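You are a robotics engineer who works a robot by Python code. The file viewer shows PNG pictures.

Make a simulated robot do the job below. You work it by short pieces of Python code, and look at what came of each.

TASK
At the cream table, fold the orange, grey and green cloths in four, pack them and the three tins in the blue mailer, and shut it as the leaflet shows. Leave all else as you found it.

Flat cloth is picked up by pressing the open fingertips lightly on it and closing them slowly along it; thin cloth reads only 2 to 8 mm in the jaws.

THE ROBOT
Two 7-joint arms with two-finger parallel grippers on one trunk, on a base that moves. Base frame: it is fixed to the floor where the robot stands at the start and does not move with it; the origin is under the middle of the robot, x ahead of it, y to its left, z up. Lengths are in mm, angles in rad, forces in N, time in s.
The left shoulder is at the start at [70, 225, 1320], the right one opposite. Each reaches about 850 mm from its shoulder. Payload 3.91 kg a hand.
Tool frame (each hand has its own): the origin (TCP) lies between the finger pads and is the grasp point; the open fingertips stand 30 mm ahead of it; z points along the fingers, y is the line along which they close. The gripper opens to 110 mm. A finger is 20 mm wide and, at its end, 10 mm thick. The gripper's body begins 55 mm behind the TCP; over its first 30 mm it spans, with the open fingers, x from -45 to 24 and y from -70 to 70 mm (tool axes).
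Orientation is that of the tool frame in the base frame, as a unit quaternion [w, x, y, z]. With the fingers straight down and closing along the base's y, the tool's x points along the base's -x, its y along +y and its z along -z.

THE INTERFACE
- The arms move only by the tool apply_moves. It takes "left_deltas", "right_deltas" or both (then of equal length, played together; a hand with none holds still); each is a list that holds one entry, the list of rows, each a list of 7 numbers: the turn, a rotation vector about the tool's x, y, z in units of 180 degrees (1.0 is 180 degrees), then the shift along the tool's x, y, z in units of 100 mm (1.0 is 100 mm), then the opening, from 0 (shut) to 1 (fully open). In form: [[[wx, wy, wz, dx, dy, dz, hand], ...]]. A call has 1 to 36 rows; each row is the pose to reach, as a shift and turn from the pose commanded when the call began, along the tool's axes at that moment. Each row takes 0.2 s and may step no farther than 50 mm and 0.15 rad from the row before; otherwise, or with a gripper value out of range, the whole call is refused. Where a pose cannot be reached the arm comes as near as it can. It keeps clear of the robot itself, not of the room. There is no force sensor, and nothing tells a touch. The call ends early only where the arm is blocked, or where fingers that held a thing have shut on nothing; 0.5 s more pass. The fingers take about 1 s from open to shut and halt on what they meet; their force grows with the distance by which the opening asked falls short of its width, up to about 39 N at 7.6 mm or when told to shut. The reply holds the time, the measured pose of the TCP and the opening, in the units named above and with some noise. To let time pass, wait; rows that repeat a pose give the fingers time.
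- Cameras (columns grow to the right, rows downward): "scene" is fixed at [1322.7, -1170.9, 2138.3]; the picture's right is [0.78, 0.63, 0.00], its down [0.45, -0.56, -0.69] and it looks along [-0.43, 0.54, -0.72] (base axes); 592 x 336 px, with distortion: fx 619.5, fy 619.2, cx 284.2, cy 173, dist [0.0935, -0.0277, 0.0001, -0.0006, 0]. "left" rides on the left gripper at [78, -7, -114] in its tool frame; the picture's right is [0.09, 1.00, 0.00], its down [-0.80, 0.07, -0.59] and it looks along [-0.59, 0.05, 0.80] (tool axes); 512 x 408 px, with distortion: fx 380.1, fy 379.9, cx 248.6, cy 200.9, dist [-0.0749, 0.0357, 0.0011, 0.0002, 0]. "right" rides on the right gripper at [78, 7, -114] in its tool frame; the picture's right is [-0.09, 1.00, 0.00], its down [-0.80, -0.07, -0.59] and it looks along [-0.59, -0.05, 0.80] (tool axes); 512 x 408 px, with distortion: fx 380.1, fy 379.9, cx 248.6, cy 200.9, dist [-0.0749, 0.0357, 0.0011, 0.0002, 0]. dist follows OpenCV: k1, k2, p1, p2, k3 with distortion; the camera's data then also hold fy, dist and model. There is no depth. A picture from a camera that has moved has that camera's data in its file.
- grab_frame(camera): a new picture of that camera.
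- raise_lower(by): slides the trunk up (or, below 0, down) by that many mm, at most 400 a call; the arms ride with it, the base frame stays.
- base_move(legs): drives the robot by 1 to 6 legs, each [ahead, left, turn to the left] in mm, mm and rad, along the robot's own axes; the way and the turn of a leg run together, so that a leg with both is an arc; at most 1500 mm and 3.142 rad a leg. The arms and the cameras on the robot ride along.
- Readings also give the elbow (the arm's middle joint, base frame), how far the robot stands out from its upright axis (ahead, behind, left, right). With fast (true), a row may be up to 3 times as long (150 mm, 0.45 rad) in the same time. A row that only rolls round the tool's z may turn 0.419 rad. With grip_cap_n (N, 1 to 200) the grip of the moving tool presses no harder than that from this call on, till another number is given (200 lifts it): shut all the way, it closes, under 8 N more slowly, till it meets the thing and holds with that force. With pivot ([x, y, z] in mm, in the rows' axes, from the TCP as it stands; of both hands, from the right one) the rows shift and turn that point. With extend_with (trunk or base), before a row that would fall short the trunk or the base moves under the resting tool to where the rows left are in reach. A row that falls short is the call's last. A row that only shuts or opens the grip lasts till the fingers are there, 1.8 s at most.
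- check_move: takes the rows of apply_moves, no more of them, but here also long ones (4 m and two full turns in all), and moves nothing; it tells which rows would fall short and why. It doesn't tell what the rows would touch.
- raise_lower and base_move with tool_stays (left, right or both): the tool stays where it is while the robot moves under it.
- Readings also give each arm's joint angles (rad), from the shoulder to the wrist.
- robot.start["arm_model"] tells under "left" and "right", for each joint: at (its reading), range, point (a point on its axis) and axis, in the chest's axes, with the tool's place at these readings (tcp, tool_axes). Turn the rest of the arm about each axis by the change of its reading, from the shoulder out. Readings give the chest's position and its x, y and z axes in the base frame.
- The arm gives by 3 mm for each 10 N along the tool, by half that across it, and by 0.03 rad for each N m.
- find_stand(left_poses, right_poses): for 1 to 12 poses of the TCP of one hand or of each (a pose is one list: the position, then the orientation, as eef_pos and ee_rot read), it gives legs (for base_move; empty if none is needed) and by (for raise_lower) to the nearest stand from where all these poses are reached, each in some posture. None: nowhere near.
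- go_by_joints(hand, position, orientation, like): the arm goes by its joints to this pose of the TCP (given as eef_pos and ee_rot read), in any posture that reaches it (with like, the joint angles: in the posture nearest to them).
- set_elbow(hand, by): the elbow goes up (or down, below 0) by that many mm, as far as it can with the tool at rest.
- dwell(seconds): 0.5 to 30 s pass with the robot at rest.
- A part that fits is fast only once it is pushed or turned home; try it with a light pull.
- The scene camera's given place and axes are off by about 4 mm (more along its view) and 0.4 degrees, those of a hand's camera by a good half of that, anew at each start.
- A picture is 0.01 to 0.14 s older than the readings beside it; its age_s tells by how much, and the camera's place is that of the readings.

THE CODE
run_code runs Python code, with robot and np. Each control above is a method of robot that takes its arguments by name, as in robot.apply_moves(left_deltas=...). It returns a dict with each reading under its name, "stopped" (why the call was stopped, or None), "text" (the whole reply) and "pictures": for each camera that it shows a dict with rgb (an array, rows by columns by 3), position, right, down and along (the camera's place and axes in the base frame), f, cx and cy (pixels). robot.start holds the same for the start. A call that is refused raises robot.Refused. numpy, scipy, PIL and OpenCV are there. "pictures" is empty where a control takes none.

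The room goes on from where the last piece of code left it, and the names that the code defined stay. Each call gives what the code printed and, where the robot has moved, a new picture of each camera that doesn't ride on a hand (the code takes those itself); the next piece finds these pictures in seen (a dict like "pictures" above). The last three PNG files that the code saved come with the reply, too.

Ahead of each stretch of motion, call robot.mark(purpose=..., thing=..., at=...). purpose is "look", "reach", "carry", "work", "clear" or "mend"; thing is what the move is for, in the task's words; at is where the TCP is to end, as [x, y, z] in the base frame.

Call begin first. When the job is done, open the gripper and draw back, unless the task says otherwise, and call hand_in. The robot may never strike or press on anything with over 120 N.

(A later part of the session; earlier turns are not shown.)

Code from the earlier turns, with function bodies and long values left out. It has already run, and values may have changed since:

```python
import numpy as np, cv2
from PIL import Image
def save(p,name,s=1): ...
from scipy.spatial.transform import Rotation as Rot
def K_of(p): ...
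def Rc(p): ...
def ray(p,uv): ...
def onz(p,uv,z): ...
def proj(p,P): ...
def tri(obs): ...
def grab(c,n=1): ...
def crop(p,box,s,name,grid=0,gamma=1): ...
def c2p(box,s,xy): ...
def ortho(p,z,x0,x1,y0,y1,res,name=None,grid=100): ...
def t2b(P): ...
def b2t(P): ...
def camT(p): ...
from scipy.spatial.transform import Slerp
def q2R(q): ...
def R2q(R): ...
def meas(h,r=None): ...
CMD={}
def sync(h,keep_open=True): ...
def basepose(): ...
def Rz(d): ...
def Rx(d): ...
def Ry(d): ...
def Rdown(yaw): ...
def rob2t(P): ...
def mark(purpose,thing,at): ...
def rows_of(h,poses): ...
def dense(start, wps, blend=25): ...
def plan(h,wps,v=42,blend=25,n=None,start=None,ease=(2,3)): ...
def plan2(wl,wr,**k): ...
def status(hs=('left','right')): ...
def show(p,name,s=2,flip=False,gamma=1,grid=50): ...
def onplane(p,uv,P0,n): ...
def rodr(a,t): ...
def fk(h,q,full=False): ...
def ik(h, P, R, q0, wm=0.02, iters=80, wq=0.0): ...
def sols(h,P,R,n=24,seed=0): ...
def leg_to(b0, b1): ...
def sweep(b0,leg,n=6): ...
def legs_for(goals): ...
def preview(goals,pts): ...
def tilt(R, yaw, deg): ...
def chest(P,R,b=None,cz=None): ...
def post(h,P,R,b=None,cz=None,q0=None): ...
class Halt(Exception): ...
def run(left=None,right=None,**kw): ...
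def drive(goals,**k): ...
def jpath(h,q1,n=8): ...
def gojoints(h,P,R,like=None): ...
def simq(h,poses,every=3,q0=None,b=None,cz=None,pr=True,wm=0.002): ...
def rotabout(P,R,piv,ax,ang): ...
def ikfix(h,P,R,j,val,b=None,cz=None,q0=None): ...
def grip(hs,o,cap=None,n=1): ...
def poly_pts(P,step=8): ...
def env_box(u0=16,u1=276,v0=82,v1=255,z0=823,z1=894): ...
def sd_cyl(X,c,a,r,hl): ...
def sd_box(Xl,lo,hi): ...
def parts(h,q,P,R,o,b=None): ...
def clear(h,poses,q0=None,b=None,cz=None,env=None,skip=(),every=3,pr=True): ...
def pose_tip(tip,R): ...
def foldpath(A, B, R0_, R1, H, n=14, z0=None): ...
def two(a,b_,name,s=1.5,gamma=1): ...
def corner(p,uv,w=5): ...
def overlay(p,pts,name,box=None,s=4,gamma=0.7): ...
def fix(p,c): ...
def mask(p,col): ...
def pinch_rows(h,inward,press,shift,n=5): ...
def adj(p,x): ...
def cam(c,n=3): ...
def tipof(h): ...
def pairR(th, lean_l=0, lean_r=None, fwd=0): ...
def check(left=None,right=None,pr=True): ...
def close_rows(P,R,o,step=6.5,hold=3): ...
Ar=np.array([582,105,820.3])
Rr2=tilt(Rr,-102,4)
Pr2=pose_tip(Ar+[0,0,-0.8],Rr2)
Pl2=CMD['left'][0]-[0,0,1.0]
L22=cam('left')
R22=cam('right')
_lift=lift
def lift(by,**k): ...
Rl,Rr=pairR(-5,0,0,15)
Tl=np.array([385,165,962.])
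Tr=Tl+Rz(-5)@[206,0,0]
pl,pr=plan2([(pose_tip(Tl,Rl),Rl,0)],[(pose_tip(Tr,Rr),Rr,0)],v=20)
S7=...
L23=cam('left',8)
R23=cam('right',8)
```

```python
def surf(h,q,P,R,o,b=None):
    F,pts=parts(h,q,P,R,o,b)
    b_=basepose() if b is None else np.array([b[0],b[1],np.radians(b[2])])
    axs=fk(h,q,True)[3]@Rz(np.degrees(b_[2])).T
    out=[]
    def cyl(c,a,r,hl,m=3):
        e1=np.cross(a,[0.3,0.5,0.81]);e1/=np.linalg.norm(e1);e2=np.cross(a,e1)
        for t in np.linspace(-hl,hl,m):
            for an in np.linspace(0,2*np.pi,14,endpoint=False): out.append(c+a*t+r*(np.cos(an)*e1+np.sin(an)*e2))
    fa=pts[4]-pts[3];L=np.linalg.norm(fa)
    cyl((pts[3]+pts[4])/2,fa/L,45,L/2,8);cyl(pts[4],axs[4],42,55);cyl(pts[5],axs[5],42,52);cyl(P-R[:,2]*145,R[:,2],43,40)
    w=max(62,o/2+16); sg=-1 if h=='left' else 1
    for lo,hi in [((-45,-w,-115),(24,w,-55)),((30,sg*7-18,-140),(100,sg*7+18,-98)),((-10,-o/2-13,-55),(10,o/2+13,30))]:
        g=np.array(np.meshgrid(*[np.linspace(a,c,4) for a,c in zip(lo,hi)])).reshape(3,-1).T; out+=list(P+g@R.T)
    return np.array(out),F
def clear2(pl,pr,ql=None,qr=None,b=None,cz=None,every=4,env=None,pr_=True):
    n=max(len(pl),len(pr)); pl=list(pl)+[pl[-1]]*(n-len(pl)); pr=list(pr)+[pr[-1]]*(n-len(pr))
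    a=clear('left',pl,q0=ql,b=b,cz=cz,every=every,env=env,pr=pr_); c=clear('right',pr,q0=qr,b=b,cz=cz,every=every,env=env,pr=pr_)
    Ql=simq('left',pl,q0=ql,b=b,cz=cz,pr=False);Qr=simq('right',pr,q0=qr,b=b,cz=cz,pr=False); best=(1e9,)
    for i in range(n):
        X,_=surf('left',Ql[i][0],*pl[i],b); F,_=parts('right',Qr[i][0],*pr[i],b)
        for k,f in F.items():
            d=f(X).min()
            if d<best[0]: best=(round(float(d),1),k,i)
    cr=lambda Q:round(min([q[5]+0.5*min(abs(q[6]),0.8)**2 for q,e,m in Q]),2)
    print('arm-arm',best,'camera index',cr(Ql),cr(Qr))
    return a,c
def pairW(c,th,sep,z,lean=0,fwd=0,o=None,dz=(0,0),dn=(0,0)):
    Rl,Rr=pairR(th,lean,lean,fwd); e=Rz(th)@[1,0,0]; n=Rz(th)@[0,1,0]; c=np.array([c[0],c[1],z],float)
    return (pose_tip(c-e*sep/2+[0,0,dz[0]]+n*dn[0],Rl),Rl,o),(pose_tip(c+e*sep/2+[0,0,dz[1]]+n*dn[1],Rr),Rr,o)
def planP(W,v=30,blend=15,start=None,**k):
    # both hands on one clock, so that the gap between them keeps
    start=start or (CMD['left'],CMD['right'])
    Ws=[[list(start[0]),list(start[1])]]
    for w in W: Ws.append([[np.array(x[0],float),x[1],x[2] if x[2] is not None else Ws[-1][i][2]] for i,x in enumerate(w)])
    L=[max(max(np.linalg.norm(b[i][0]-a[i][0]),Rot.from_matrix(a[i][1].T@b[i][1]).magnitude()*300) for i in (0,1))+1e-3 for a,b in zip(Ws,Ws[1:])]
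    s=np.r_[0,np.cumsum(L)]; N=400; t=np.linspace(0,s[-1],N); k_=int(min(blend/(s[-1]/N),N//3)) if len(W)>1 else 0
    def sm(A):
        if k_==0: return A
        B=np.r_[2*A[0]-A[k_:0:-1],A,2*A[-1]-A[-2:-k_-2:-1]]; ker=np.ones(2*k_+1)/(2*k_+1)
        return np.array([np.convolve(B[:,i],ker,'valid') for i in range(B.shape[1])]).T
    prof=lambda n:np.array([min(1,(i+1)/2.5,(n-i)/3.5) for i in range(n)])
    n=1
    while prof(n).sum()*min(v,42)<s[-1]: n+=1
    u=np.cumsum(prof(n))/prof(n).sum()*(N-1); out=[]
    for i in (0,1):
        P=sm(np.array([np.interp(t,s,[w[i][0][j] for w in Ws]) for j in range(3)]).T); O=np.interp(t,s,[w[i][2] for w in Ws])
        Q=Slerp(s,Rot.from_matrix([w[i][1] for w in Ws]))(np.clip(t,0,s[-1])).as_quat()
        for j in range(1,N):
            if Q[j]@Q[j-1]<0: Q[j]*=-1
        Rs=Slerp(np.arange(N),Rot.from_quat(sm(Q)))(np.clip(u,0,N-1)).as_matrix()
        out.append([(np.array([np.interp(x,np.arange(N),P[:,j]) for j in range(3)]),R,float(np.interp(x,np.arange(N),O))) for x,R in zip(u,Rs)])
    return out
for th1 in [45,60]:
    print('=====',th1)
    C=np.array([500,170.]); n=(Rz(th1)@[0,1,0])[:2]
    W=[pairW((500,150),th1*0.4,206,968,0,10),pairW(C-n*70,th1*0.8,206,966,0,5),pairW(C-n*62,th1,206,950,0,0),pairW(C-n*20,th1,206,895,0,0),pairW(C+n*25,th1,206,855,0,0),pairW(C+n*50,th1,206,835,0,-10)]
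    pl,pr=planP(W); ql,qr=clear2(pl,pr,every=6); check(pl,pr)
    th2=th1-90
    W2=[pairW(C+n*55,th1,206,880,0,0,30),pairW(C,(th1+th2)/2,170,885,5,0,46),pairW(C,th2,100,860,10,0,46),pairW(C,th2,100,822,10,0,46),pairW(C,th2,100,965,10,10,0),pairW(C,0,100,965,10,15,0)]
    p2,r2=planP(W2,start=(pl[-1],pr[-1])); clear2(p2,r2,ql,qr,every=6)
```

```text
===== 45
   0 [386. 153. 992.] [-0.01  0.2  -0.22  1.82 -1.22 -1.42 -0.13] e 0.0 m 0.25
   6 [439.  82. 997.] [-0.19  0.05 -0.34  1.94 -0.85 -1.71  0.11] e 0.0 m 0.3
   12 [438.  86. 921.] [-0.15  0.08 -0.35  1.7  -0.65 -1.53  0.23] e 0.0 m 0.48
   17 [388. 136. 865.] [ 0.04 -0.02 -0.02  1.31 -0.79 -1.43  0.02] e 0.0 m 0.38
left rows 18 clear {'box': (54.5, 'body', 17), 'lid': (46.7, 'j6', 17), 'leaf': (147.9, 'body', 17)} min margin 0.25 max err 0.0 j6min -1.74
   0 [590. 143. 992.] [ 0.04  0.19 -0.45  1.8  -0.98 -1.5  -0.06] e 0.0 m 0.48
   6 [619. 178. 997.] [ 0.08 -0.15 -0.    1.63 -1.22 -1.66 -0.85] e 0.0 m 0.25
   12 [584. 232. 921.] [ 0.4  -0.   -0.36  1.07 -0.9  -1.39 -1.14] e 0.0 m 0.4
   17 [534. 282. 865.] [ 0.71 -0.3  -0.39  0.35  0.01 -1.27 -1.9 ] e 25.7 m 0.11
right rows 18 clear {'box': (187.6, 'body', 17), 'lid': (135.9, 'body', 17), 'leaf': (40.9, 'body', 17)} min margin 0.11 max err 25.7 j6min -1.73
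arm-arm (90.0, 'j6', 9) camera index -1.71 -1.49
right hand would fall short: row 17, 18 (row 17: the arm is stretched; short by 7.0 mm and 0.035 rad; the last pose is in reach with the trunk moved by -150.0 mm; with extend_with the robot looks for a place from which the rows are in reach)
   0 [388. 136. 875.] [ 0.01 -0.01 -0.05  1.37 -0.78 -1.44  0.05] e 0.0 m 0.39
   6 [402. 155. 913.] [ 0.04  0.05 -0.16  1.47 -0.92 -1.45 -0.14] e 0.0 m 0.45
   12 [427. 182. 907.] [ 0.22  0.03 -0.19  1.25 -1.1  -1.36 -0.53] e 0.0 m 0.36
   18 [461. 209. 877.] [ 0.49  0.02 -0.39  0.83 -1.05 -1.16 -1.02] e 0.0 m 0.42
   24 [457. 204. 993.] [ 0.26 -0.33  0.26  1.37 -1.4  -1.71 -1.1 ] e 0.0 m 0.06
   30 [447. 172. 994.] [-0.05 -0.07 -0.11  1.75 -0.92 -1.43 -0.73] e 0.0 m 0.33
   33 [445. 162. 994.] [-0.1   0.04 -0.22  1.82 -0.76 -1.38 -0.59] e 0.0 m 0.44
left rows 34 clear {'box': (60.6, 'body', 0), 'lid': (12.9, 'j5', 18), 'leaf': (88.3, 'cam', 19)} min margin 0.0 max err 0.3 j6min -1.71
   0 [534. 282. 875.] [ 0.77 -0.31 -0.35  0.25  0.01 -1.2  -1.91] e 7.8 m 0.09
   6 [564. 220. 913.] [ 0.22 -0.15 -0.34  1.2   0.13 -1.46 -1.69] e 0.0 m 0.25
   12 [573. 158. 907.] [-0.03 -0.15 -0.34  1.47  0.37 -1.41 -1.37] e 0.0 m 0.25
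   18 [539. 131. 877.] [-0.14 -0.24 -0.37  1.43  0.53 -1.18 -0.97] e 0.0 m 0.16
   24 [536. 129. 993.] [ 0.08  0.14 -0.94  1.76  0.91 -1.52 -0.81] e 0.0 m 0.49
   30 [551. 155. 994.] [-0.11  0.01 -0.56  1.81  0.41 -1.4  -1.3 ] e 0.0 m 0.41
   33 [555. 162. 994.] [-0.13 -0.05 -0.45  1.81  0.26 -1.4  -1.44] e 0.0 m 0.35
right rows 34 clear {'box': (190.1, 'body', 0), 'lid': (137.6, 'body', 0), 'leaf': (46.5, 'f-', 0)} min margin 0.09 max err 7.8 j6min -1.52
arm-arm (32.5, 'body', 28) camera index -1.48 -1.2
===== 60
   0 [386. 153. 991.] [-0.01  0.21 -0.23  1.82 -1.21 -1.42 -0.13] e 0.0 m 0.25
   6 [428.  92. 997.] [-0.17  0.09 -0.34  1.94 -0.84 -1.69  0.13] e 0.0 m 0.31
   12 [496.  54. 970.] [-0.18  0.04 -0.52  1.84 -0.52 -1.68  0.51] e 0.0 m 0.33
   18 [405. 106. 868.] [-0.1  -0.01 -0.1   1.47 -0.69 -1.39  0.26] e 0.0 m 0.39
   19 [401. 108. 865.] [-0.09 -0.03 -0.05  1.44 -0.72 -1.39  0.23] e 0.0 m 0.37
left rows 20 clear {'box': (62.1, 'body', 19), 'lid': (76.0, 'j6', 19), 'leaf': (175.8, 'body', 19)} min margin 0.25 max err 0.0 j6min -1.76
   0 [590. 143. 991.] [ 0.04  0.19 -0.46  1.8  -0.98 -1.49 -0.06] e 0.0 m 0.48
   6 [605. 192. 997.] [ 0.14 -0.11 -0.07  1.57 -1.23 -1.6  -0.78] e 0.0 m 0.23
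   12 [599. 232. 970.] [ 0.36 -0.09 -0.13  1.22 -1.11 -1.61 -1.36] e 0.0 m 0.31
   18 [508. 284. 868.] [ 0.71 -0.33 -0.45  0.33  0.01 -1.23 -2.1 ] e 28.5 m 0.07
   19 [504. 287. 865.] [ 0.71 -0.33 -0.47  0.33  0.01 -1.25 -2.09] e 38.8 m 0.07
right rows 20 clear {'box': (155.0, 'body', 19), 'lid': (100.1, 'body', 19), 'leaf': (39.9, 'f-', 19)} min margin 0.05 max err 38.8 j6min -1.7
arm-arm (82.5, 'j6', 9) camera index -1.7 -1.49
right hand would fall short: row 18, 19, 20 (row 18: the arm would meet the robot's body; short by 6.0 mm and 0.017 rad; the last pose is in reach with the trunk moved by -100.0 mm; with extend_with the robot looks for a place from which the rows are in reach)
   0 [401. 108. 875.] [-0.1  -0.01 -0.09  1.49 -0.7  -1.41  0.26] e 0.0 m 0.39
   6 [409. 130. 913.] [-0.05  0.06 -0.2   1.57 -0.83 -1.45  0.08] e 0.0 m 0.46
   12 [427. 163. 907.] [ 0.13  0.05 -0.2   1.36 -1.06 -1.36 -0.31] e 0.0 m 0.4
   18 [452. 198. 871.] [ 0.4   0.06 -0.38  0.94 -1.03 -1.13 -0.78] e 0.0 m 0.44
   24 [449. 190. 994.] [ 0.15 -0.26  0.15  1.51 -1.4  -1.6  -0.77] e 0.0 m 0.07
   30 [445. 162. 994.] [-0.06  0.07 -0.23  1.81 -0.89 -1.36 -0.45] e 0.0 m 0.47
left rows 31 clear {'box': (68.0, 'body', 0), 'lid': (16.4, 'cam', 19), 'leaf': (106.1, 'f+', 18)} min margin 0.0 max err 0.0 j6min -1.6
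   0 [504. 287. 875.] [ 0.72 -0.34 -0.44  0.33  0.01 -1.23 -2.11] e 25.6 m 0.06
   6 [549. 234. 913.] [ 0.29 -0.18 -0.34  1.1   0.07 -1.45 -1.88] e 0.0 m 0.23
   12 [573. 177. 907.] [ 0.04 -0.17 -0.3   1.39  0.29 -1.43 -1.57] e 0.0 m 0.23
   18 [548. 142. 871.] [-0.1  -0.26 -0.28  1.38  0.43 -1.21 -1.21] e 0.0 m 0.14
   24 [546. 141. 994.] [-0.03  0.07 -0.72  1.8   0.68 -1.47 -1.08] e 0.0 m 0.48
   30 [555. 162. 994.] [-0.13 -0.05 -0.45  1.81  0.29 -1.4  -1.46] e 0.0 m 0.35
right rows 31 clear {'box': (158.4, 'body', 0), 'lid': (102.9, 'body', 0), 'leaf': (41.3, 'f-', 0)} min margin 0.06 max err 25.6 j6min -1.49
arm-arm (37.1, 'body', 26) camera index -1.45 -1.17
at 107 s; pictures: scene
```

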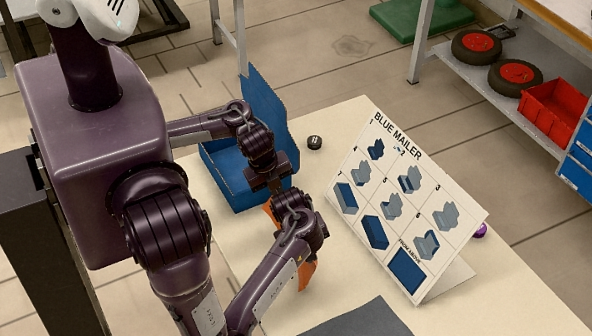

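```python
def pairW(c,th,sep,z,lean=0,fwd=0,o=None,dz=(0,0),dn=(0,0),ft=(0,0)):
    Rl,Rr=pairR(th,lean,lean,fwd); e=Rz(th)@[1,0,0]; n=Rz(th)@[0,1,0]; c=np.array([c[0],c[1],z],float)
    if np.isscalar(ft): ft=(ft,ft)
    if np.isscalar(o) or o is None: o=(o,o)
    Rl=tilt(Rl,90,ft[0]); Rr=tilt(Rr,90,ft[1])
    return (pose_tip(c-e*sep/2+[0,0,dz[0]]+n*dn[0],Rl),Rl,o[0]),(pose_tip(c+e*sep/2+[0,0,dz[1]]+n*dn[1],Rr),Rr,o[1])
for th1,ft,fw in [(45,15,10),(50,12,15),(45,5,25)]:
    print('=====',th1,ft,fw)
    C=np.array([505,172.]); n=(Rz(th1)@[0,1,0])[:2]
    W=[pairW(C+n*66,th1,206,966,0,0,ft=(18,10)),pairW(C+n*60,th1,206,948,0,0,ft=(18,10)),pairW(C+n*22,th1,206,895,0,fw/2,ft=ft),pairW(C-n*22,th1,206,857,0,fw,ft=ft,dz=(-5,0)),pairW(C-n*60,th1,206,836,0,fw,ft=ft,dn=(15,0))]
    pl,pr=planP(W); ql,qr=clear2(pl,pr,every=6); check(pl,pr)
    th2=th1-90
    W2=[pairW(C-n*65,th1,206,880,0,fw,30,ft=ft),pairW(C-n*20,(th1+th2)/2,170,885,5,0,46,ft=5),pairW(C,th2,100,860,10,0,46),pairW(C,th2,100,822,10,0,46),pairW(C,th2*0.5,100,965,10,0,0,ft=18),pairW(C+[0,40],0,100,965,10,18,0)]
    p2,r2=planP(W2,start=(pl[-1],pr[-1])); clear2(p2,r2,ql,qr,every=6)
```

```text
===== 45 15 10
   0 [384. 156. 991.] [ 0.    0.23 -0.24  1.82 -1.2  -1.39 -0.13] e 0.0 m 0.27
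   6 [385. 143. 993.] [-0.12  0.27 -0.28  1.93 -0.81 -1.39  0.11] e 0.0 m 0.58
   12 [419. 105. 923.] [ 0.06  0.55 -0.89  1.82 -0.26 -1.27  0.46] e 0.0 m 0.7
   17 [468.  56. 864.] [ 0.31  0.48 -1.47  1.62  0.12 -1.26  0.58] e 0.0 m 0.74
left rows 18 clear {'box': (112.0, 'f+', 10), 'lid': (76.5, 'body', 0), 'leaf': (204.7, 'f+', 0)} min margin 0.27 max err 0.0 j6min -1.39
   0 [587. 146. 991.] [ 0.06  0.19 -0.48  1.78 -0.97 -1.5  -0.05] e 0.0 m 0.49
   6 [550. 239. 994.] [ 0.4   0.03 -0.47  1.34 -1.08 -1.43 -0.54] e 0.0 m 0.38
   12 [565. 250. 924.] [ 0.49  0.28 -0.88  1.28 -0.7  -1.01 -0.86] e 0.0 m 0.68
   17 [624. 191. 864.] [ 0.35  0.53 -1.04  1.42 -0.4  -0.78 -0.93] e 0.0 m 0.93
right rows 18 clear {'box': (236.0, 'body', 10), 'lid': (143.6, 'body', 9), 'leaf': (96.2, 'f-', 12)} min margin 0.38 max err 0.0 j6min -1.5
arm-arm (82.7, 'j6', 14) camera index -1.39 -1.49
every row is in reach
   0 [471.  53. 874.] [ 0.31  0.48 -1.47  1.66  0.12 -1.3   0.58] e 0.0 m 0.71
   6 [456. 101. 911.] [ 0.06  0.43 -0.82  1.73 -0.49 -1.24  0.17] e 0.0 m 0.77
   12 [439. 168. 909.] [ 0.23  0.18 -0.43  1.35 -1.14 -1.19 -0.22] e 0.0 m 0.33
   18 [465. 209. 890.] [ 0.56  0.07 -0.56  0.83 -1.19 -1.02 -0.75] e 0.0 m 0.27
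   24 [456. 188. 974.] [ 0.25  0.22 -0.45  1.55 -1.23 -1.18 -0.35] e 0.0 m 0.24
   30 [450. 203. 993.] [ 0.15  0.23 -0.39  1.68 -0.98 -1.21 -0.17] e 0.0 m 0.49
left rows 31 clear {'box': (101.1, 'cam', 20), 'lid': (13.1, 'j5', 20), 'leaf': (92.2, 'cam', 19)} min margin 0.24 max err 0.0 j6min -1.37
   0 [625. 190. 874.] [ 0.34  0.55 -1.02  1.46 -0.43 -0.8  -0.91] e 0.0 m 0.95
   6 [617. 171. 911.] [ 0.21  0.41 -0.68  1.54 -0.81 -1.06 -0.46] e 0.0 m 0.66
   12 [593. 150. 909.] [ 0.08  0.16 -0.4   1.48 -0.89 -1.27 -0.12] e 0.0 m 0.56
   18 [547. 134. 890.] [ 0.02  0.11 -0.53  1.48 -0.49 -1.24  0.19] e 0.0 m 0.51
   24 [554. 141. 973.] [ 0.03  0.34 -0.66  1.82 -0.53 -1.22  0.12] e 0.0 m 0.69
   30 [560. 203. 993.] [ 0.19  0.21 -0.49  1.64 -0.93 -1.22 -0.15] e 0.0 m 0.54
right rows 31 clear {'box': (210.0, 'body', 20), 'lid': (206.1, 'body', 30), 'leaf': (129.1, 'f-', 0)} min margin 0.46 max err 0.0 j6min -1.27
arm-arm (39.0, 'body', 27) camera index -1.23 -1.27
===== 50 12 15
   0 [384. 156. 991.] [-0.    0.23 -0.24  1.82 -1.2  -1.39 -0.13] e 0.0 m 0.27
   6 [387. 138. 993.] [-0.14  0.27 -0.28  1.94 -0.81 -1.39  0.12] e 0.0 m 0.57
   12 [413. 108. 944.] [-0.03  0.5  -0.73  1.87 -0.36 -1.34  0.5 ] e 0.0 m 0.64
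   18 [479.  53. 863.] [ 0.35  0.4  -1.51  1.56  0.06 -1.37  0.75] e 0.0 m 0.64
left rows 19 clear {'box': (115.0, 'f+', 11), 'lid': (76.7, 'body', 0), 'leaf': (205.0, 'f+', 0)} min margin 0.27 max err 0.0 j6min -1.39
   0 [587. 145. 991.] [ 0.06  0.19 -0.48  1.78 -0.97 -1.5  -0.05] e 0.0 m 0.5
   6 [547. 231. 994.] [ 0.38  0.04 -0.48  1.37 -1.08 -1.44 -0.53] e 0.0 m 0.38
   12 [545. 267. 944.] [ 0.55  0.15 -0.77  1.15 -0.86 -1.07 -0.91] e 0.0 m 0.56
   18 [623. 201. 863.] [ 0.33  0.52 -0.97  1.38 -0.45 -0.68 -1.04] e 0.0 m 0.92
right rows 19 clear {'box': (227.7, 'body', 11), 'lid': (132.4, 'body', 10), 'leaf': (91.9, 'f-', 13)} min margin 0.38 max err 0.0 j6min -1.5
arm-arm (76.0, 'j6', 15) camera index -1.39 -1.49
every row is in reach
   0 [483.  50. 874.] [ 0.35  0.41 -1.51  1.6   0.06 -1.4   0.75] e 0.0 m 0.61
   6 [464.  95. 911.] [ 0.11  0.43 -0.93  1.72 -0.41 -1.29  0.3 ] e 0.0 m 0.72
   12 [438. 159. 910.] [ 0.18  0.2  -0.43  1.41 -1.1  -1.21 -0.12] e 0.0 m 0.36
   18 [460. 202. 892.] [ 0.51  0.1  -0.54  0.93 -1.2  -1.04 -0.61] e 0.0 m 0.26
   24 [455. 187. 962.] [ 0.26  0.23 -0.47  1.51 -1.2  -1.14 -0.34] e 0.0 m 0.26
   30 [450. 203. 993.] [ 0.16  0.24 -0.41  1.67 -0.99 -1.2  -0.15] e 0.0 m 0.47
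left rows 31 clear {'box': (93.4, 'cam', 20), 'lid': (8.5, 'j5', 20), 'leaf': (95.7, 'cam', 20)} min margin 0.25 max err 0.0 j6min -1.47
   0 [624. 201. 874.] [ 0.33  0.54 -0.96  1.42 -0.47 -0.7  -1.02] e 0.0 m 0.94
   6 [617. 181. 911.] [ 0.24  0.42 -0.69  1.51 -0.82 -0.99 -0.56] e 0.0 m 0.65
   12 [597. 159. 910.] [ 0.14  0.16 -0.4   1.44 -0.98 -1.25 -0.16] e 0.0 m 0.49
   18 [553. 139. 892.] [ 0.04  0.11 -0.49  1.47 -0.59 -1.24  0.13] e 0.0 m 0.51
   24 [555. 142. 961.] [ 0.03  0.31 -0.64  1.77 -0.56 -1.21  0.1 ] e 0.0 m 0.71
   30 [560. 203. 993.] [ 0.2   0.21 -0.49  1.64 -0.93 -1.21 -0.15] e 0.0 m 0.54
right rows 31 clear {'box': (213.2, 'body', 20), 'lid': (206.1, 'body', 30), 'leaf': (119.9, 'f-', 0)} min margin 0.43 max err 0.0 j6min -1.25
arm-arm (39.4, 'body', 27) camera index -1.25 -1.25
===== 45 5 25
   0 [384. 156. 991.] [ 0.    0.23 -0.24  1.82 -1.2  -1.39 -0.13] e 0.0 m 0.27
   6 [385. 143. 993.] [-0.12  0.27 -0.28  1.93 -0.81 -1.39  0.12] e 0.0 m 0.58
   12 [423. 105. 922.] [ 0.08  0.45 -0.86  1.75 -0.35 -1.42  0.47] e 0.0 m 0.59
   17 [473.  56. 862.] [ 0.41  0.35 -1.56  1.51 -0.04 -1.46  0.77] e 0.0 m 0.55
left rows 18 clear {'box': (112.2, 'f+', 10), 'lid': (76.5, 'body', 0), 'leaf': (204.7, 'f+', 0)} min margin 0.27 max err 0.0 j6min -1.47
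   0 [587. 146. 991.] [ 0.06  0.19 -0.48  1.78 -0.97 -1.5  -0.06] e 0.0 m 0.49
   6 [550. 240. 994.] [ 0.41  0.03 -0.47  1.34 -1.08 -1.43 -0.55] e 0.0 m 0.38
   12 [569. 251. 922.] [ 0.45  0.25 -0.73  1.23 -0.81 -0.94 -0.9 ] e 0.0 m 0.65
   17 [629. 191. 862.] [ 0.21  0.54 -0.84  1.41 -0.44 -0.56 -1.05] e 0.0 m 0.94
right rows 18 clear {'box': (238.0, 'body', 10), 'lid': (143.5, 'body', 9), 'leaf': (95.8, 'f-', 12)} min margin 0.38 max err 0.0 j6min -1.5
arm-arm (74.7, 'j6', 15) camera index -1.39 -1.49
every row is in reach
   0 [476.  53. 873.] [ 0.4   0.36 -1.55  1.55 -0.05 -1.49  0.77] e 0.0 m 0.51
   6 [460.  96. 910.] [ 0.19  0.45 -1.02  1.7  -0.43 -1.33  0.31] e 0.0 m 0.68
   12 [436. 163. 911.] [ 0.22  0.22 -0.47  1.39 -1.14 -1.18 -0.11] e 0.0 m 0.33
   18 [461. 203. 893.] [ 0.54  0.11 -0.6   0.91 -1.22 -1.   -0.61] e 0.0 m 0.25
   24 [458. 193. 948.] [ 0.34  0.24 -0.54  1.41 -1.21 -1.08 -0.38] e 0.0 m 0.25
   30 [450. 202. 993.] [ 0.19  0.26 -0.44  1.67 -1.04 -1.18 -0.1 ] e 0.0 m 0.43
   31 [450. 203. 993.] [ 0.18  0.26 -0.44  1.67 -1.02 -1.18 -0.09] e 0.0 m 0.45
left rows 32 clear {'box': (101.7, 'cam', 21), 'lid': (19.7, 'j5', 21), 'leaf': (90.0, 'cam', 20)} min margin 0.22 max err 0.0 j6min -1.56
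   0 [630. 190. 873.] [ 0.21  0.55 -0.82  1.45 -0.47 -0.58 -1.02] e 0.0 m 0.96
   6 [620. 172. 910.] [ 0.16  0.45 -0.64  1.57 -0.75 -0.94 -0.56] e 0.0 m 0.72
   12 [598. 152. 911.] [ 0.09  0.16 -0.38  1.48 -0.93 -1.27 -0.16] e 0.0 m 0.53
   18 [553. 136. 893.] [ 0.02  0.11 -0.5   1.49 -0.53 -1.25  0.14] e 0.0 m 0.52
   24 [552. 139. 948.] [ 0.02  0.3  -0.66  1.74 -0.49 -1.21  0.13] e 0.0 m 0.7
   30 [560. 199. 993.] [ 0.17  0.21 -0.49  1.66 -0.9  -1.22 -0.15] e 0.0 m 0.57
   31 [560. 203. 993.] [ 0.19  0.2  -0.48  1.64 -0.92 -1.22 -0.16] e 0.0 m 0.55
right rows 32 clear {'box': (209.4, 'body', 20), 'lid': (206.1, 'body', 31), 'leaf': (129.6, 'f-', 0)} min margin 0.48 max err 0.0 j6min -1.27
arm-arm (39.0, 'body', 28) camera index -1.31 -1.27
at 107 s; pictures: scene
```

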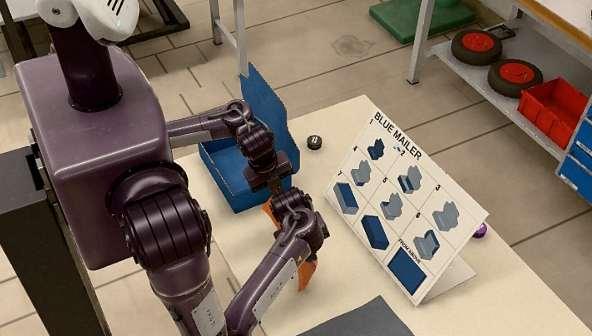

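```python
th1=45; C=np.array([520,162.]); n=(Rz(th1)@[0,1,0])[:2]
W=[pairW(C+n*78,th1,206,968,0,0,ft=(18,10),dz=(-14,0)),pairW(C+n*68,th1,206,956,0,4,ft=(16,10),dz=(-18,0)),pairW(C+n*5,th1,206,900,0,22,ft=8,dz=(-12,0),dn=(8,0)),pairW(C-n*58,th1,206,839,0,40,ft=3,dn=(18,0))]
pl,pr=planP(W,v=26); ql,qr=clear2(pl,pr,every=5)
if check(pl,pr):
    mark('work','orange cloth',pr[-1][0])
    run(pl,pr)
    L24=cam('left'); R24=cam('right'); two(L24,R24,'a.png',gamma=0.8)
    S8=cam('scene',4); crop(S8,(205,160,385,330),6,'b.png',gamma=0.8)
```

```text
0 [385. 156. 991.] [ 0.    0.23 -0.24  1.82 -1.2  -1.38 -0.13] e 0.0 m 0.27
   5 [388. 146. 987.] [-0.09  0.28 -0.3   1.89 -0.88 -1.37  0.03] e 0.0 m 0.59
   10 [392. 136. 982.] [-0.13  0.35 -0.4   1.94 -0.59 -1.36  0.28] e 0.0 m 0.57
   15 [447.  86. 913.] [ 0.39  0.49 -1.42  1.71 -0.06 -1.49  0.67] e 0.0 m 0.51
   20 [489.  46. 861.] [ 0.5   0.17 -1.81  1.33  0.04 -1.65  0.88] e 0.0 m 0.36
left rows 21 clear {'box': (116.3, 'f+', 11), 'lid': (76.4, 'body', 0), 'leaf': (204.4, 'f+', 0)} min margin 0.27 max err 0.0 j6min -1.65
   0 [588. 145. 991.] [ 0.05  0.19 -0.48  1.79 -0.97 -1.5  -0.05] e 0.0 m 0.5
   5 [564. 211. 994.] [ 0.28  0.06 -0.44  1.5  -1.07 -1.48 -0.42] e 0.0 m 0.4
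   10 [540. 279. 997.] [ 0.58 -0.   -0.51  1.11 -1.07 -1.35 -0.79] e 0.0 m 0.39
   15 [599. 225. 925.] [ 0.29  0.48 -0.77  1.5  -0.58 -0.75 -0.97] e 0.0 m 0.88
   20 [647. 179. 861.] [ 0.09  0.62 -0.8   1.43 -0.28 -0.24 -1.13] e 0.0 m 1.03
right rows 21 clear {'box': (252.5, 'body', 10), 'lid': (150.9, 'body', 10), 'leaf': (105.7, 'f-', 11)} min margin 0.38 max err 0.0 j6min -1.5
arm-arm (74.1, 'j6', 18) camera index -1.38 -1.5
every row is in reach
left pos [489.7   44.33 860.5 ] err [ 0.61 -1.74 -0.74] rot err [-0.   0.1 -0.1] open 2.9 elbow [ 262.34  -55.01 1180.  ] q [0.51, 0.183, -1.813, 1.353, -0.003, -1.651, 0.929]
right pos [647.36 178.62 860.6 ] err [-0.12 -0.38 -0.64] rot err [-0.3  0.1 -0.2] open 1.8 elbow [ 917.13 -154.91 1199.  ] q [0.133, 0.654, -0.89, 1.442, -0.241, -0.241, -1.068]
t 112.4 base [ 520.43 -266.91] 89.74 chest z 1443.0 stopped None
at 113 s; pictures: scene, a.png, b.png
```

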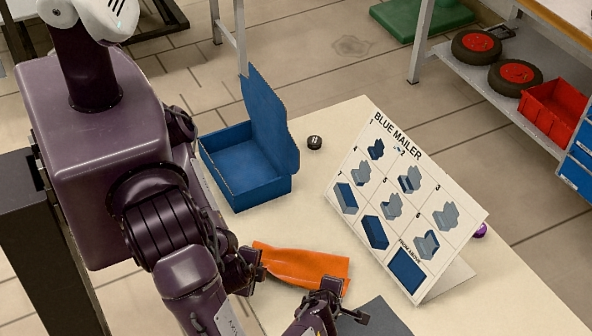

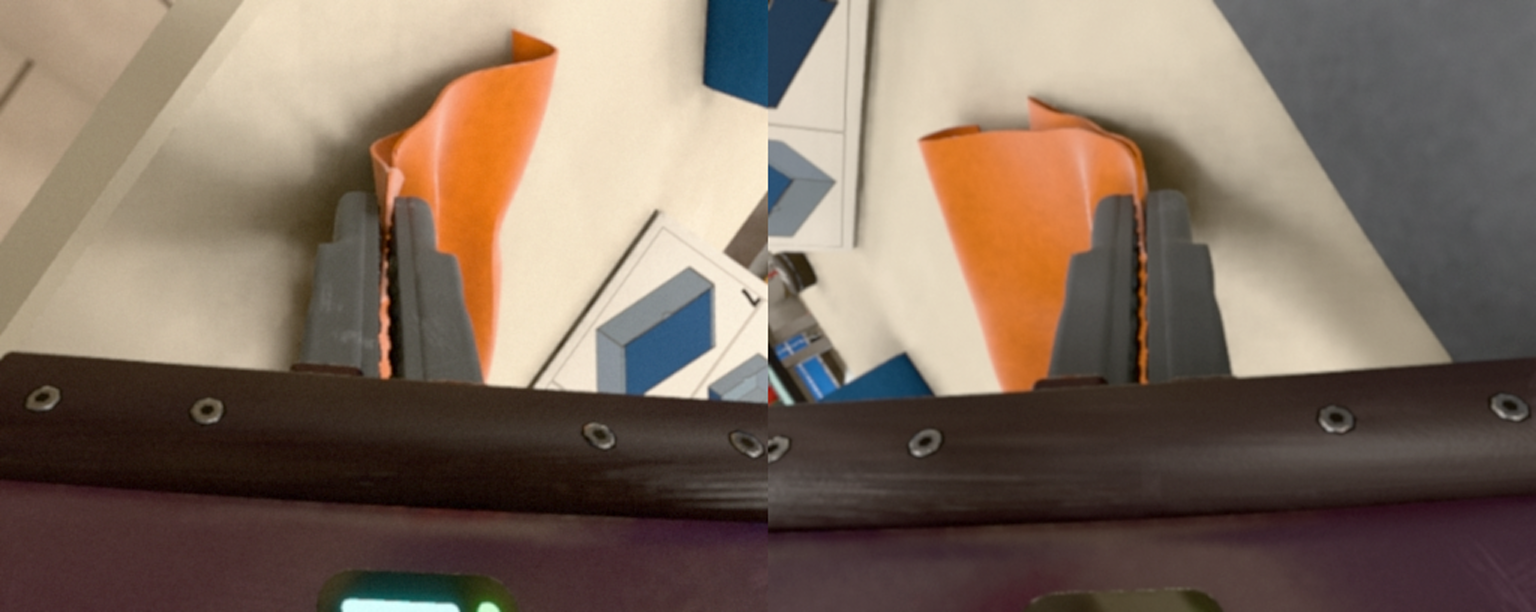

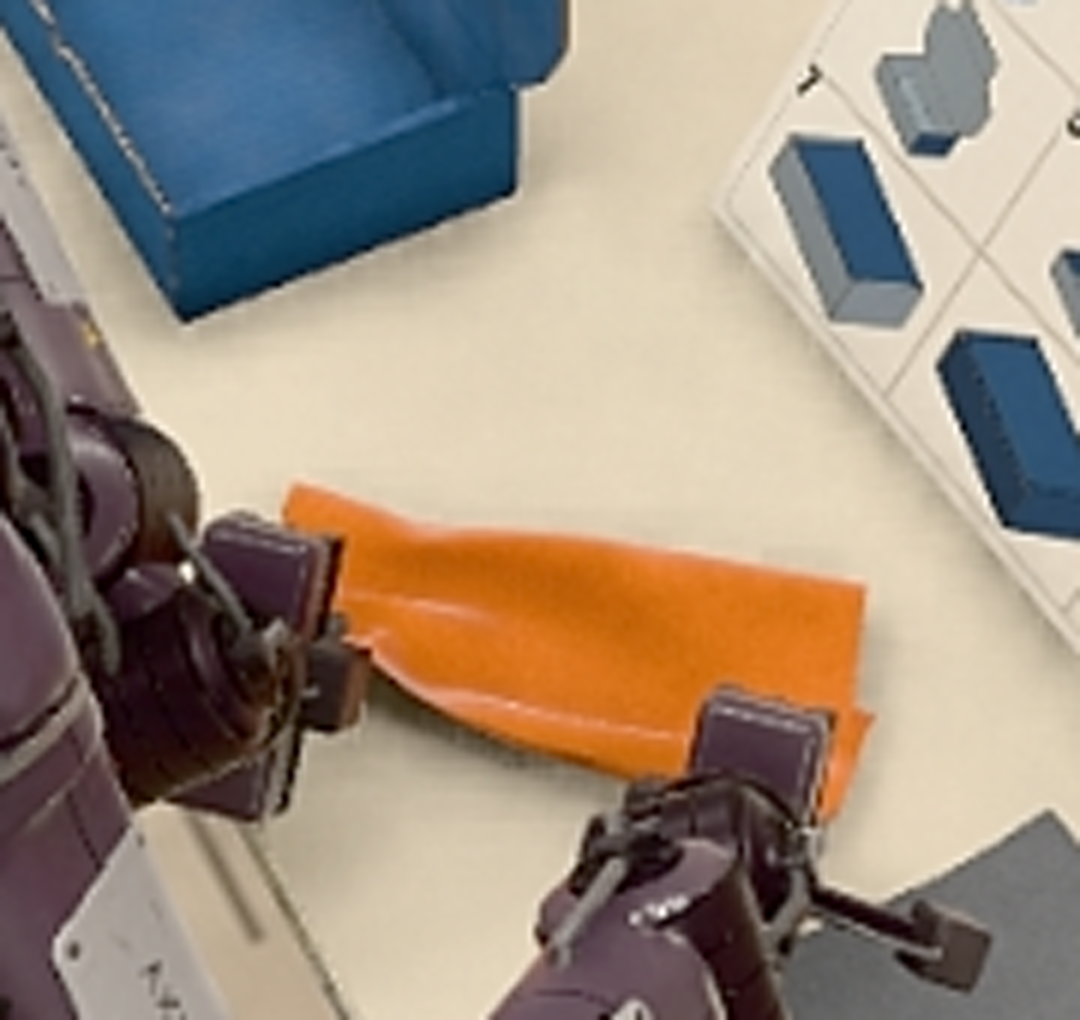

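```python
W=[pairW(C+n*5,th1,208,905,0,18,ft=8,dz=(-12,0),dn=(8,0)),pairW(C+n*70,th1,208,985,0,4,ft=(18,10),dz=(-16,0)),pairW(C+n*105,th1,208,1000,0,0,ft=(22,14),dz=(-18,0))]
pl,pr=planP(W,v=30); ql,qr=clear2(pl,pr,every=5)
if check(pl,pr):
    mark('mend','orange cloth',pr[-1][0])
    run(pl,pr)
    L25=cam('left'); R25=cam('right'); two(L25,R25,'a.png',gamma=0.8)
    S9=cam('scene',4); crop(S9,(205,130,385,300),6,'b.png',gamma=0.8)
```

```text
0 [484.  51. 868.] [ 0.5   0.22 -1.76  1.4  -0.02 -1.63  0.9 ] e 0.0 m 0.38
   5 [425. 103. 951.] [ 0.16  0.56 -1.01  1.88 -0.24 -1.43  0.53] e 0.0 m 0.58
   10 [ 372.  151. 1010.] [-0.17  0.35 -0.32  2.01 -0.54 -1.35  0.21] e 0.0 m 0.5
left rows 11 clear {'box': (119.5, 'f+', 10), 'lid': (89.2, 'f+', 10), 'leaf': (215.6, 'f+', 10)} min margin 0.38 max err 0.0 j6min -1.63
   0 [642. 184. 869.] [ 0.16  0.65 -0.89  1.45 -0.28 -0.3  -1.05] e 0.0 m 1.05
   5 [576. 249. 966.] [ 0.48  0.34 -0.77  1.4  -0.94 -0.96 -0.7 ] e 0.0 m 0.53
   10 [ 519.  303. 1029.] [ 0.74  0.   -0.66  1.04 -1.18 -1.25 -0.6 ] e 0.0 m 0.28
right rows 11 clear {'box': (257.1, 'f-', 10), 'lid': (143.3, 'body', 10), 'leaf': (109.4, 'f-', 10)} min margin 0.23 max err 0.0 j6min -1.25
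arm-arm (74.2, 'j6', 0) camera index -1.34 -1.07
every row is in reach
left pos [ 372.43  150.31 1010.1 ] err [ 0.21 -1.16  0.28] rot err [ 0.3  0.2 -0. ] open 2.9 elbow [ 194.05 -227.25 1162.  ] q [-0.178, 0.37, -0.321, 2.033, -0.531, -1.346, 0.208]
right pos [ 519.66  302.62 1027.8 ] err [ 0.37  0.09 -1.31] rot err [-0.   0.2 -0.2] open 1.8 elbow [ 735.56   14.46 1232.  ] q [0.737, 0.0, -0.661, 1.054, -1.192, -1.251, -0.581]
t 116.1 base [ 520.43 -266.91] 89.74 chest z 1443.0 stopped None
at 117 s; pictures: scene, a.png, b.png
```

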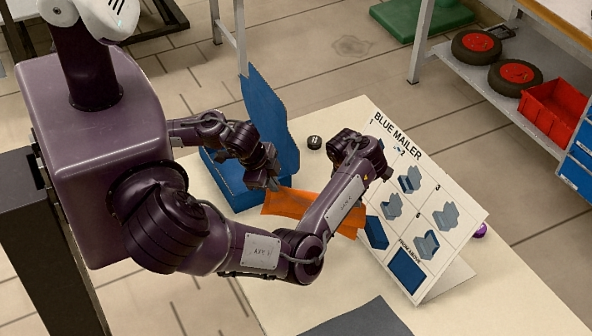

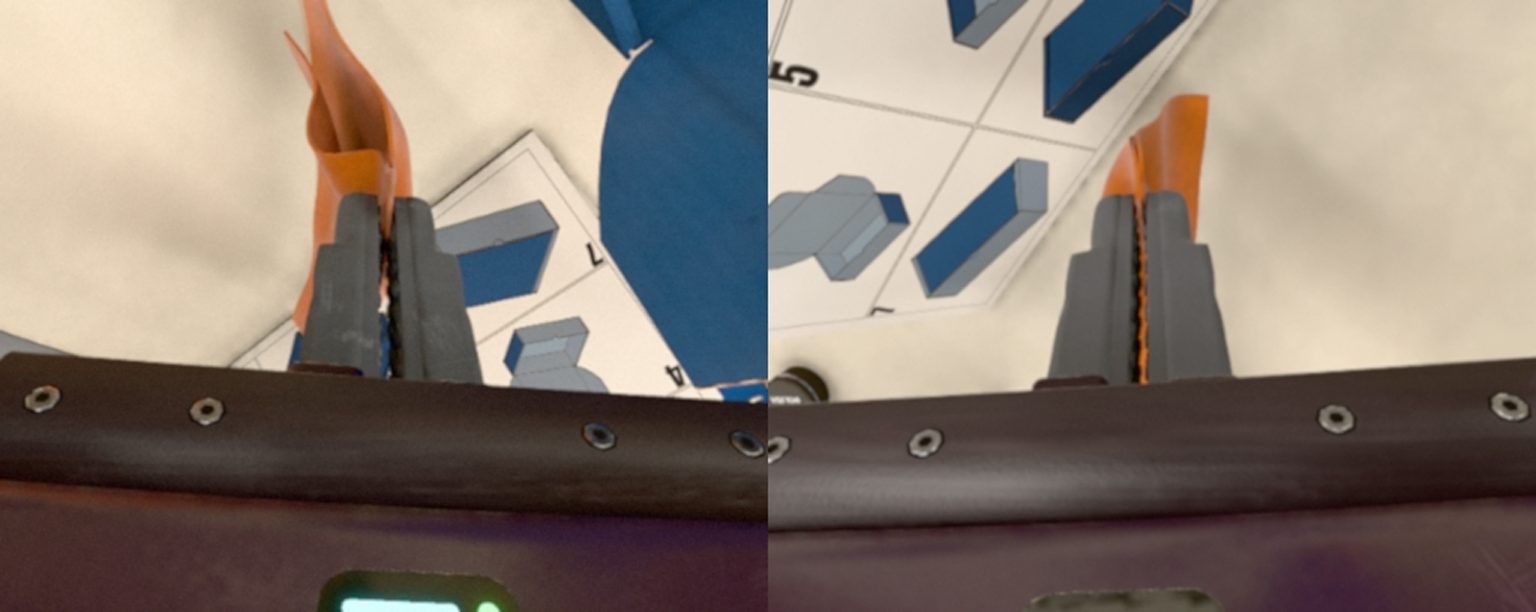

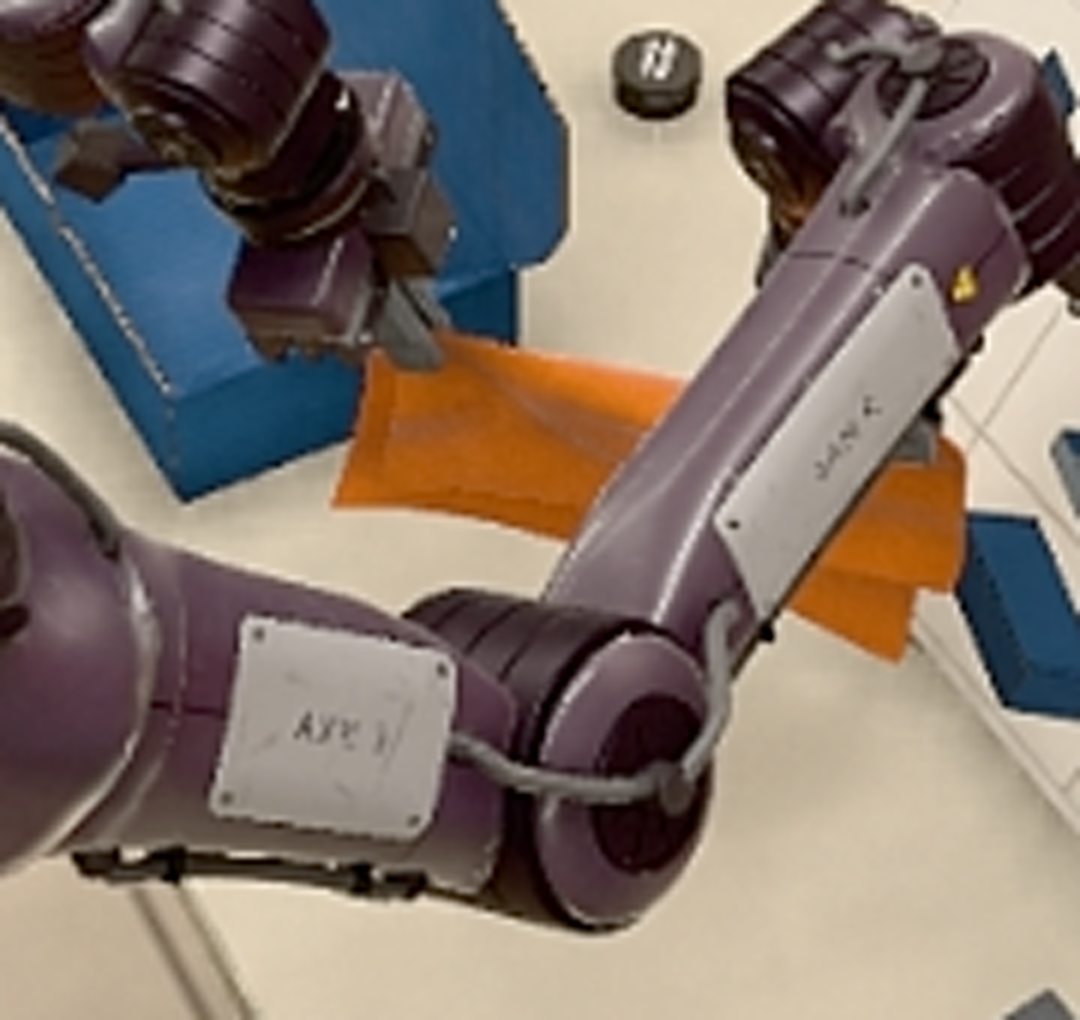

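```python
tl,tr=tipof('left'),tipof('right'); print(tl,tr)
def hangview(p,tl,tr,name,res=0.4):
    e=(tr-tl);e[2]=0;L=np.linalg.norm(e);e/=L
    xs=np.arange(-80,L+80,res); zs=np.arange(max(tl[2],tr[2])+50,800,-res); X,Z=np.meshgrid(xs,zs)
    P=np.c_[tl[0]+e[0]*X.ravel(),tl[1]+e[1]*X.ravel(),Z.ravel()]; uv=proj(p,P)
    a=cv2.remap(p['rgb'],uv[:,0].reshape(X.shape).astype(np.float32),uv[:,1].reshape(X.shape).astype(np.float32),cv2.INTER_CUBIC)
    a=(255*(a/255.)**0.8).astype(np.uint8)
    for x in range(-60,int(L+80),20):
        c=int((x+80)/res); a[::4,c]=(0,255,255); cv2.putText(a,str(x),(c+2,12),0,0.4,(255,0,0),1)
    for z in range(820,int(zs[0]),20):
        r=int((zs[0]-z)/res); a[r,::4]=(0,255,255); cv2.putText(a,str(z),(2,r-2),0,0.4,(255,0,0),1)
    Image.fromarray(a).save(name)
S9=cam('scene',10); hangview(S9,tl,tr,'a.png')
bx=(205,130)
print('near right',tri([(R25,(293,64)),(S9,c2p(bx,6,(952,592)))]))
print('left near',tri([(L25,(190,21)),(S9,c2p(bx,6,(378,492)))]))
R25=cam('right',8); crop(R25,(200,40,340,200),6,'b.png',grid=10,gamma=0.8)
```

```text
[372.21 162.71 982.  ] [ 519.29  309.79 1000.  ]
near right (array([545.99, 317.31, 923.9 ]), array([0.3, 0.3]))
left near (array([372.3 , 137.46, 901.76]), array([1., 1.]))
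at 117 s; pictures: a.png, b.png
```

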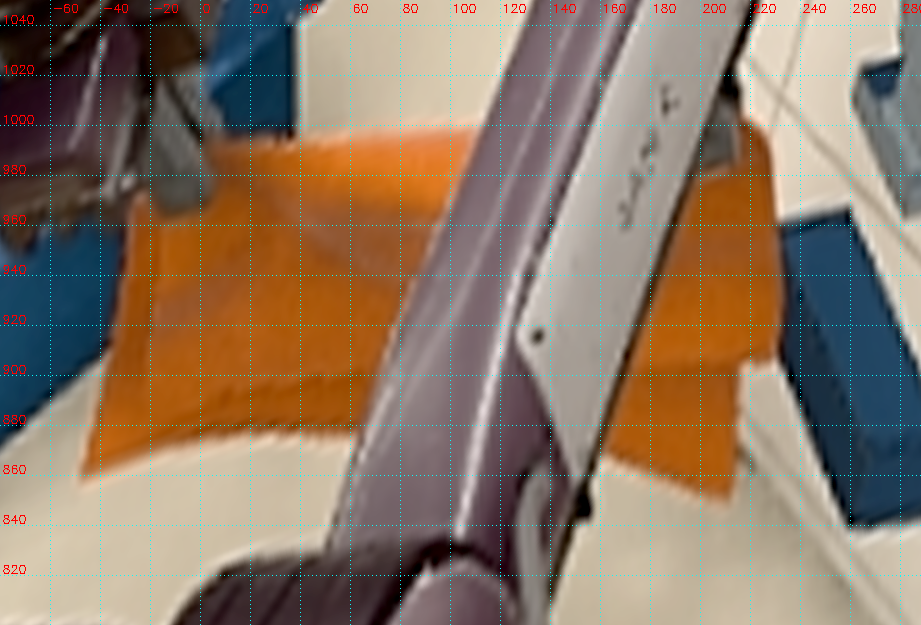

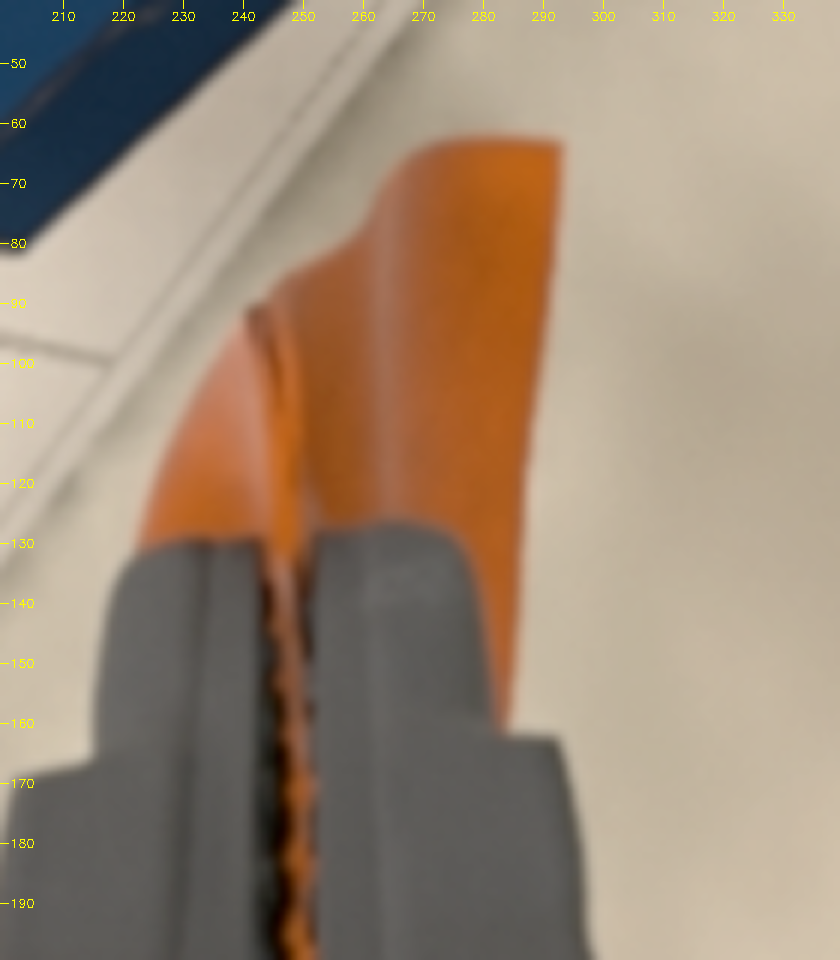

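```python
W=[pairW((453,226),44,205,972,0,2,ft=(20,12),dz=(-28,0)),pairW((490,168),40,206,905,0,20,ft=9,dz=(-22,0)),pairW((530,105),36,207,839,0,40,ft=3)]
pl,pr=planP(W,v=32); ql,qr=clear2(pl,pr,every=3)
if check(pl,pr):
    mark('mend','orange cloth',pr[-1][0])
    run(pl,pr)
    L26=cam('left'); R26=cam('right'); two(L26,R26,'a.png',gamma=0.8)
    S10=cam('scene',6); ortho(S10,823,300,720,-40,360,0.45,'b.png',grid=20)
```

```text
0 [375. 149. 999.] [-0.15  0.4  -0.38  1.99 -0.5  -1.33  0.23] e 0.0 m 0.53
   3 [399. 117. 941.] [ 0.12  0.63 -0.98  1.87 -0.12 -1.31  0.36] e 0.0 m 0.64
   6 [430.  71. 895.] [ 0.49  0.53 -1.66  1.7   0.19 -1.45  0.53] e 0.0 m 0.56
   9 [455.  32. 865.] [ 0.59  0.3  -2.01  1.51  0.28 -1.59  0.69] e 0.0 m 0.41
   10 [458.  27. 861.] [ 0.59  0.27 -2.04  1.48  0.28 -1.61  0.71] e 0.0 m 0.4
left rows 11 clear {'box': (101.8, 'f+', 2), 'lid': (87.9, 'body', 1), 'leaf': (205.4, 'f+', 1)} min margin 0.4 max err 0.0 j6min -1.61
   0 [ 522.  299. 1021.] [ 0.72  0.02 -0.67  1.05 -1.16 -1.22 -0.61] e 0.0 m 0.31
   3 [551. 256. 966.] [ 0.52  0.28 -0.83  1.36 -0.87 -1.   -0.66] e 0.0 m 0.59
   6 [590. 200. 911.] [ 0.33  0.58 -1.03  1.56 -0.35 -0.69 -0.8 ] e 0.0 m 0.95
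   9 [621. 154. 866.] [ 0.17  0.69 -1.11  1.54  0.   -0.39 -0.9 ] e 0.0 m 0.97
   10 [625. 149. 861.] [ 0.15  0.69 -1.12  1.53  0.04 -0.35 -0.91] e 0.0 m 0.99
right rows 11 clear {'box': (249.2, 'body', 2), 'lid': (142.3, 'body', 0), 'leaf': (101.2, 'f-', 1)} min margin 0.31 max err 0.0 j6min -1.22
arm-arm (76.1, 'j6', 10) camera index -1.36 -1.04
every row is in reach
left pos [458.74  25.88 860.8 ] err [ 1.14 -1.5  -0.33] rot err [-0.1 -0.1  0.2] open 2.9 elbow [ 232.1   -39.02 1196.  ] q [0.599, 0.279, -2.053, 1.491, 0.297, -1.611, 0.716]
right pos [624.85 148.96 860.7 ] err [-0.22 -0.09 -0.43] rot err [-0.1 -0.1 -0.2] open 1.8 elbow [ 923.02 -153.36 1204.  ] q [0.154, 0.686, -1.121, 1.538, 0.047, -0.372, -0.918]
t 120.5 base [ 520.43 -266.91] 89.74 chest z 1442.8 stopped None
at 121 s; pictures: scene, a.png, b.png
```

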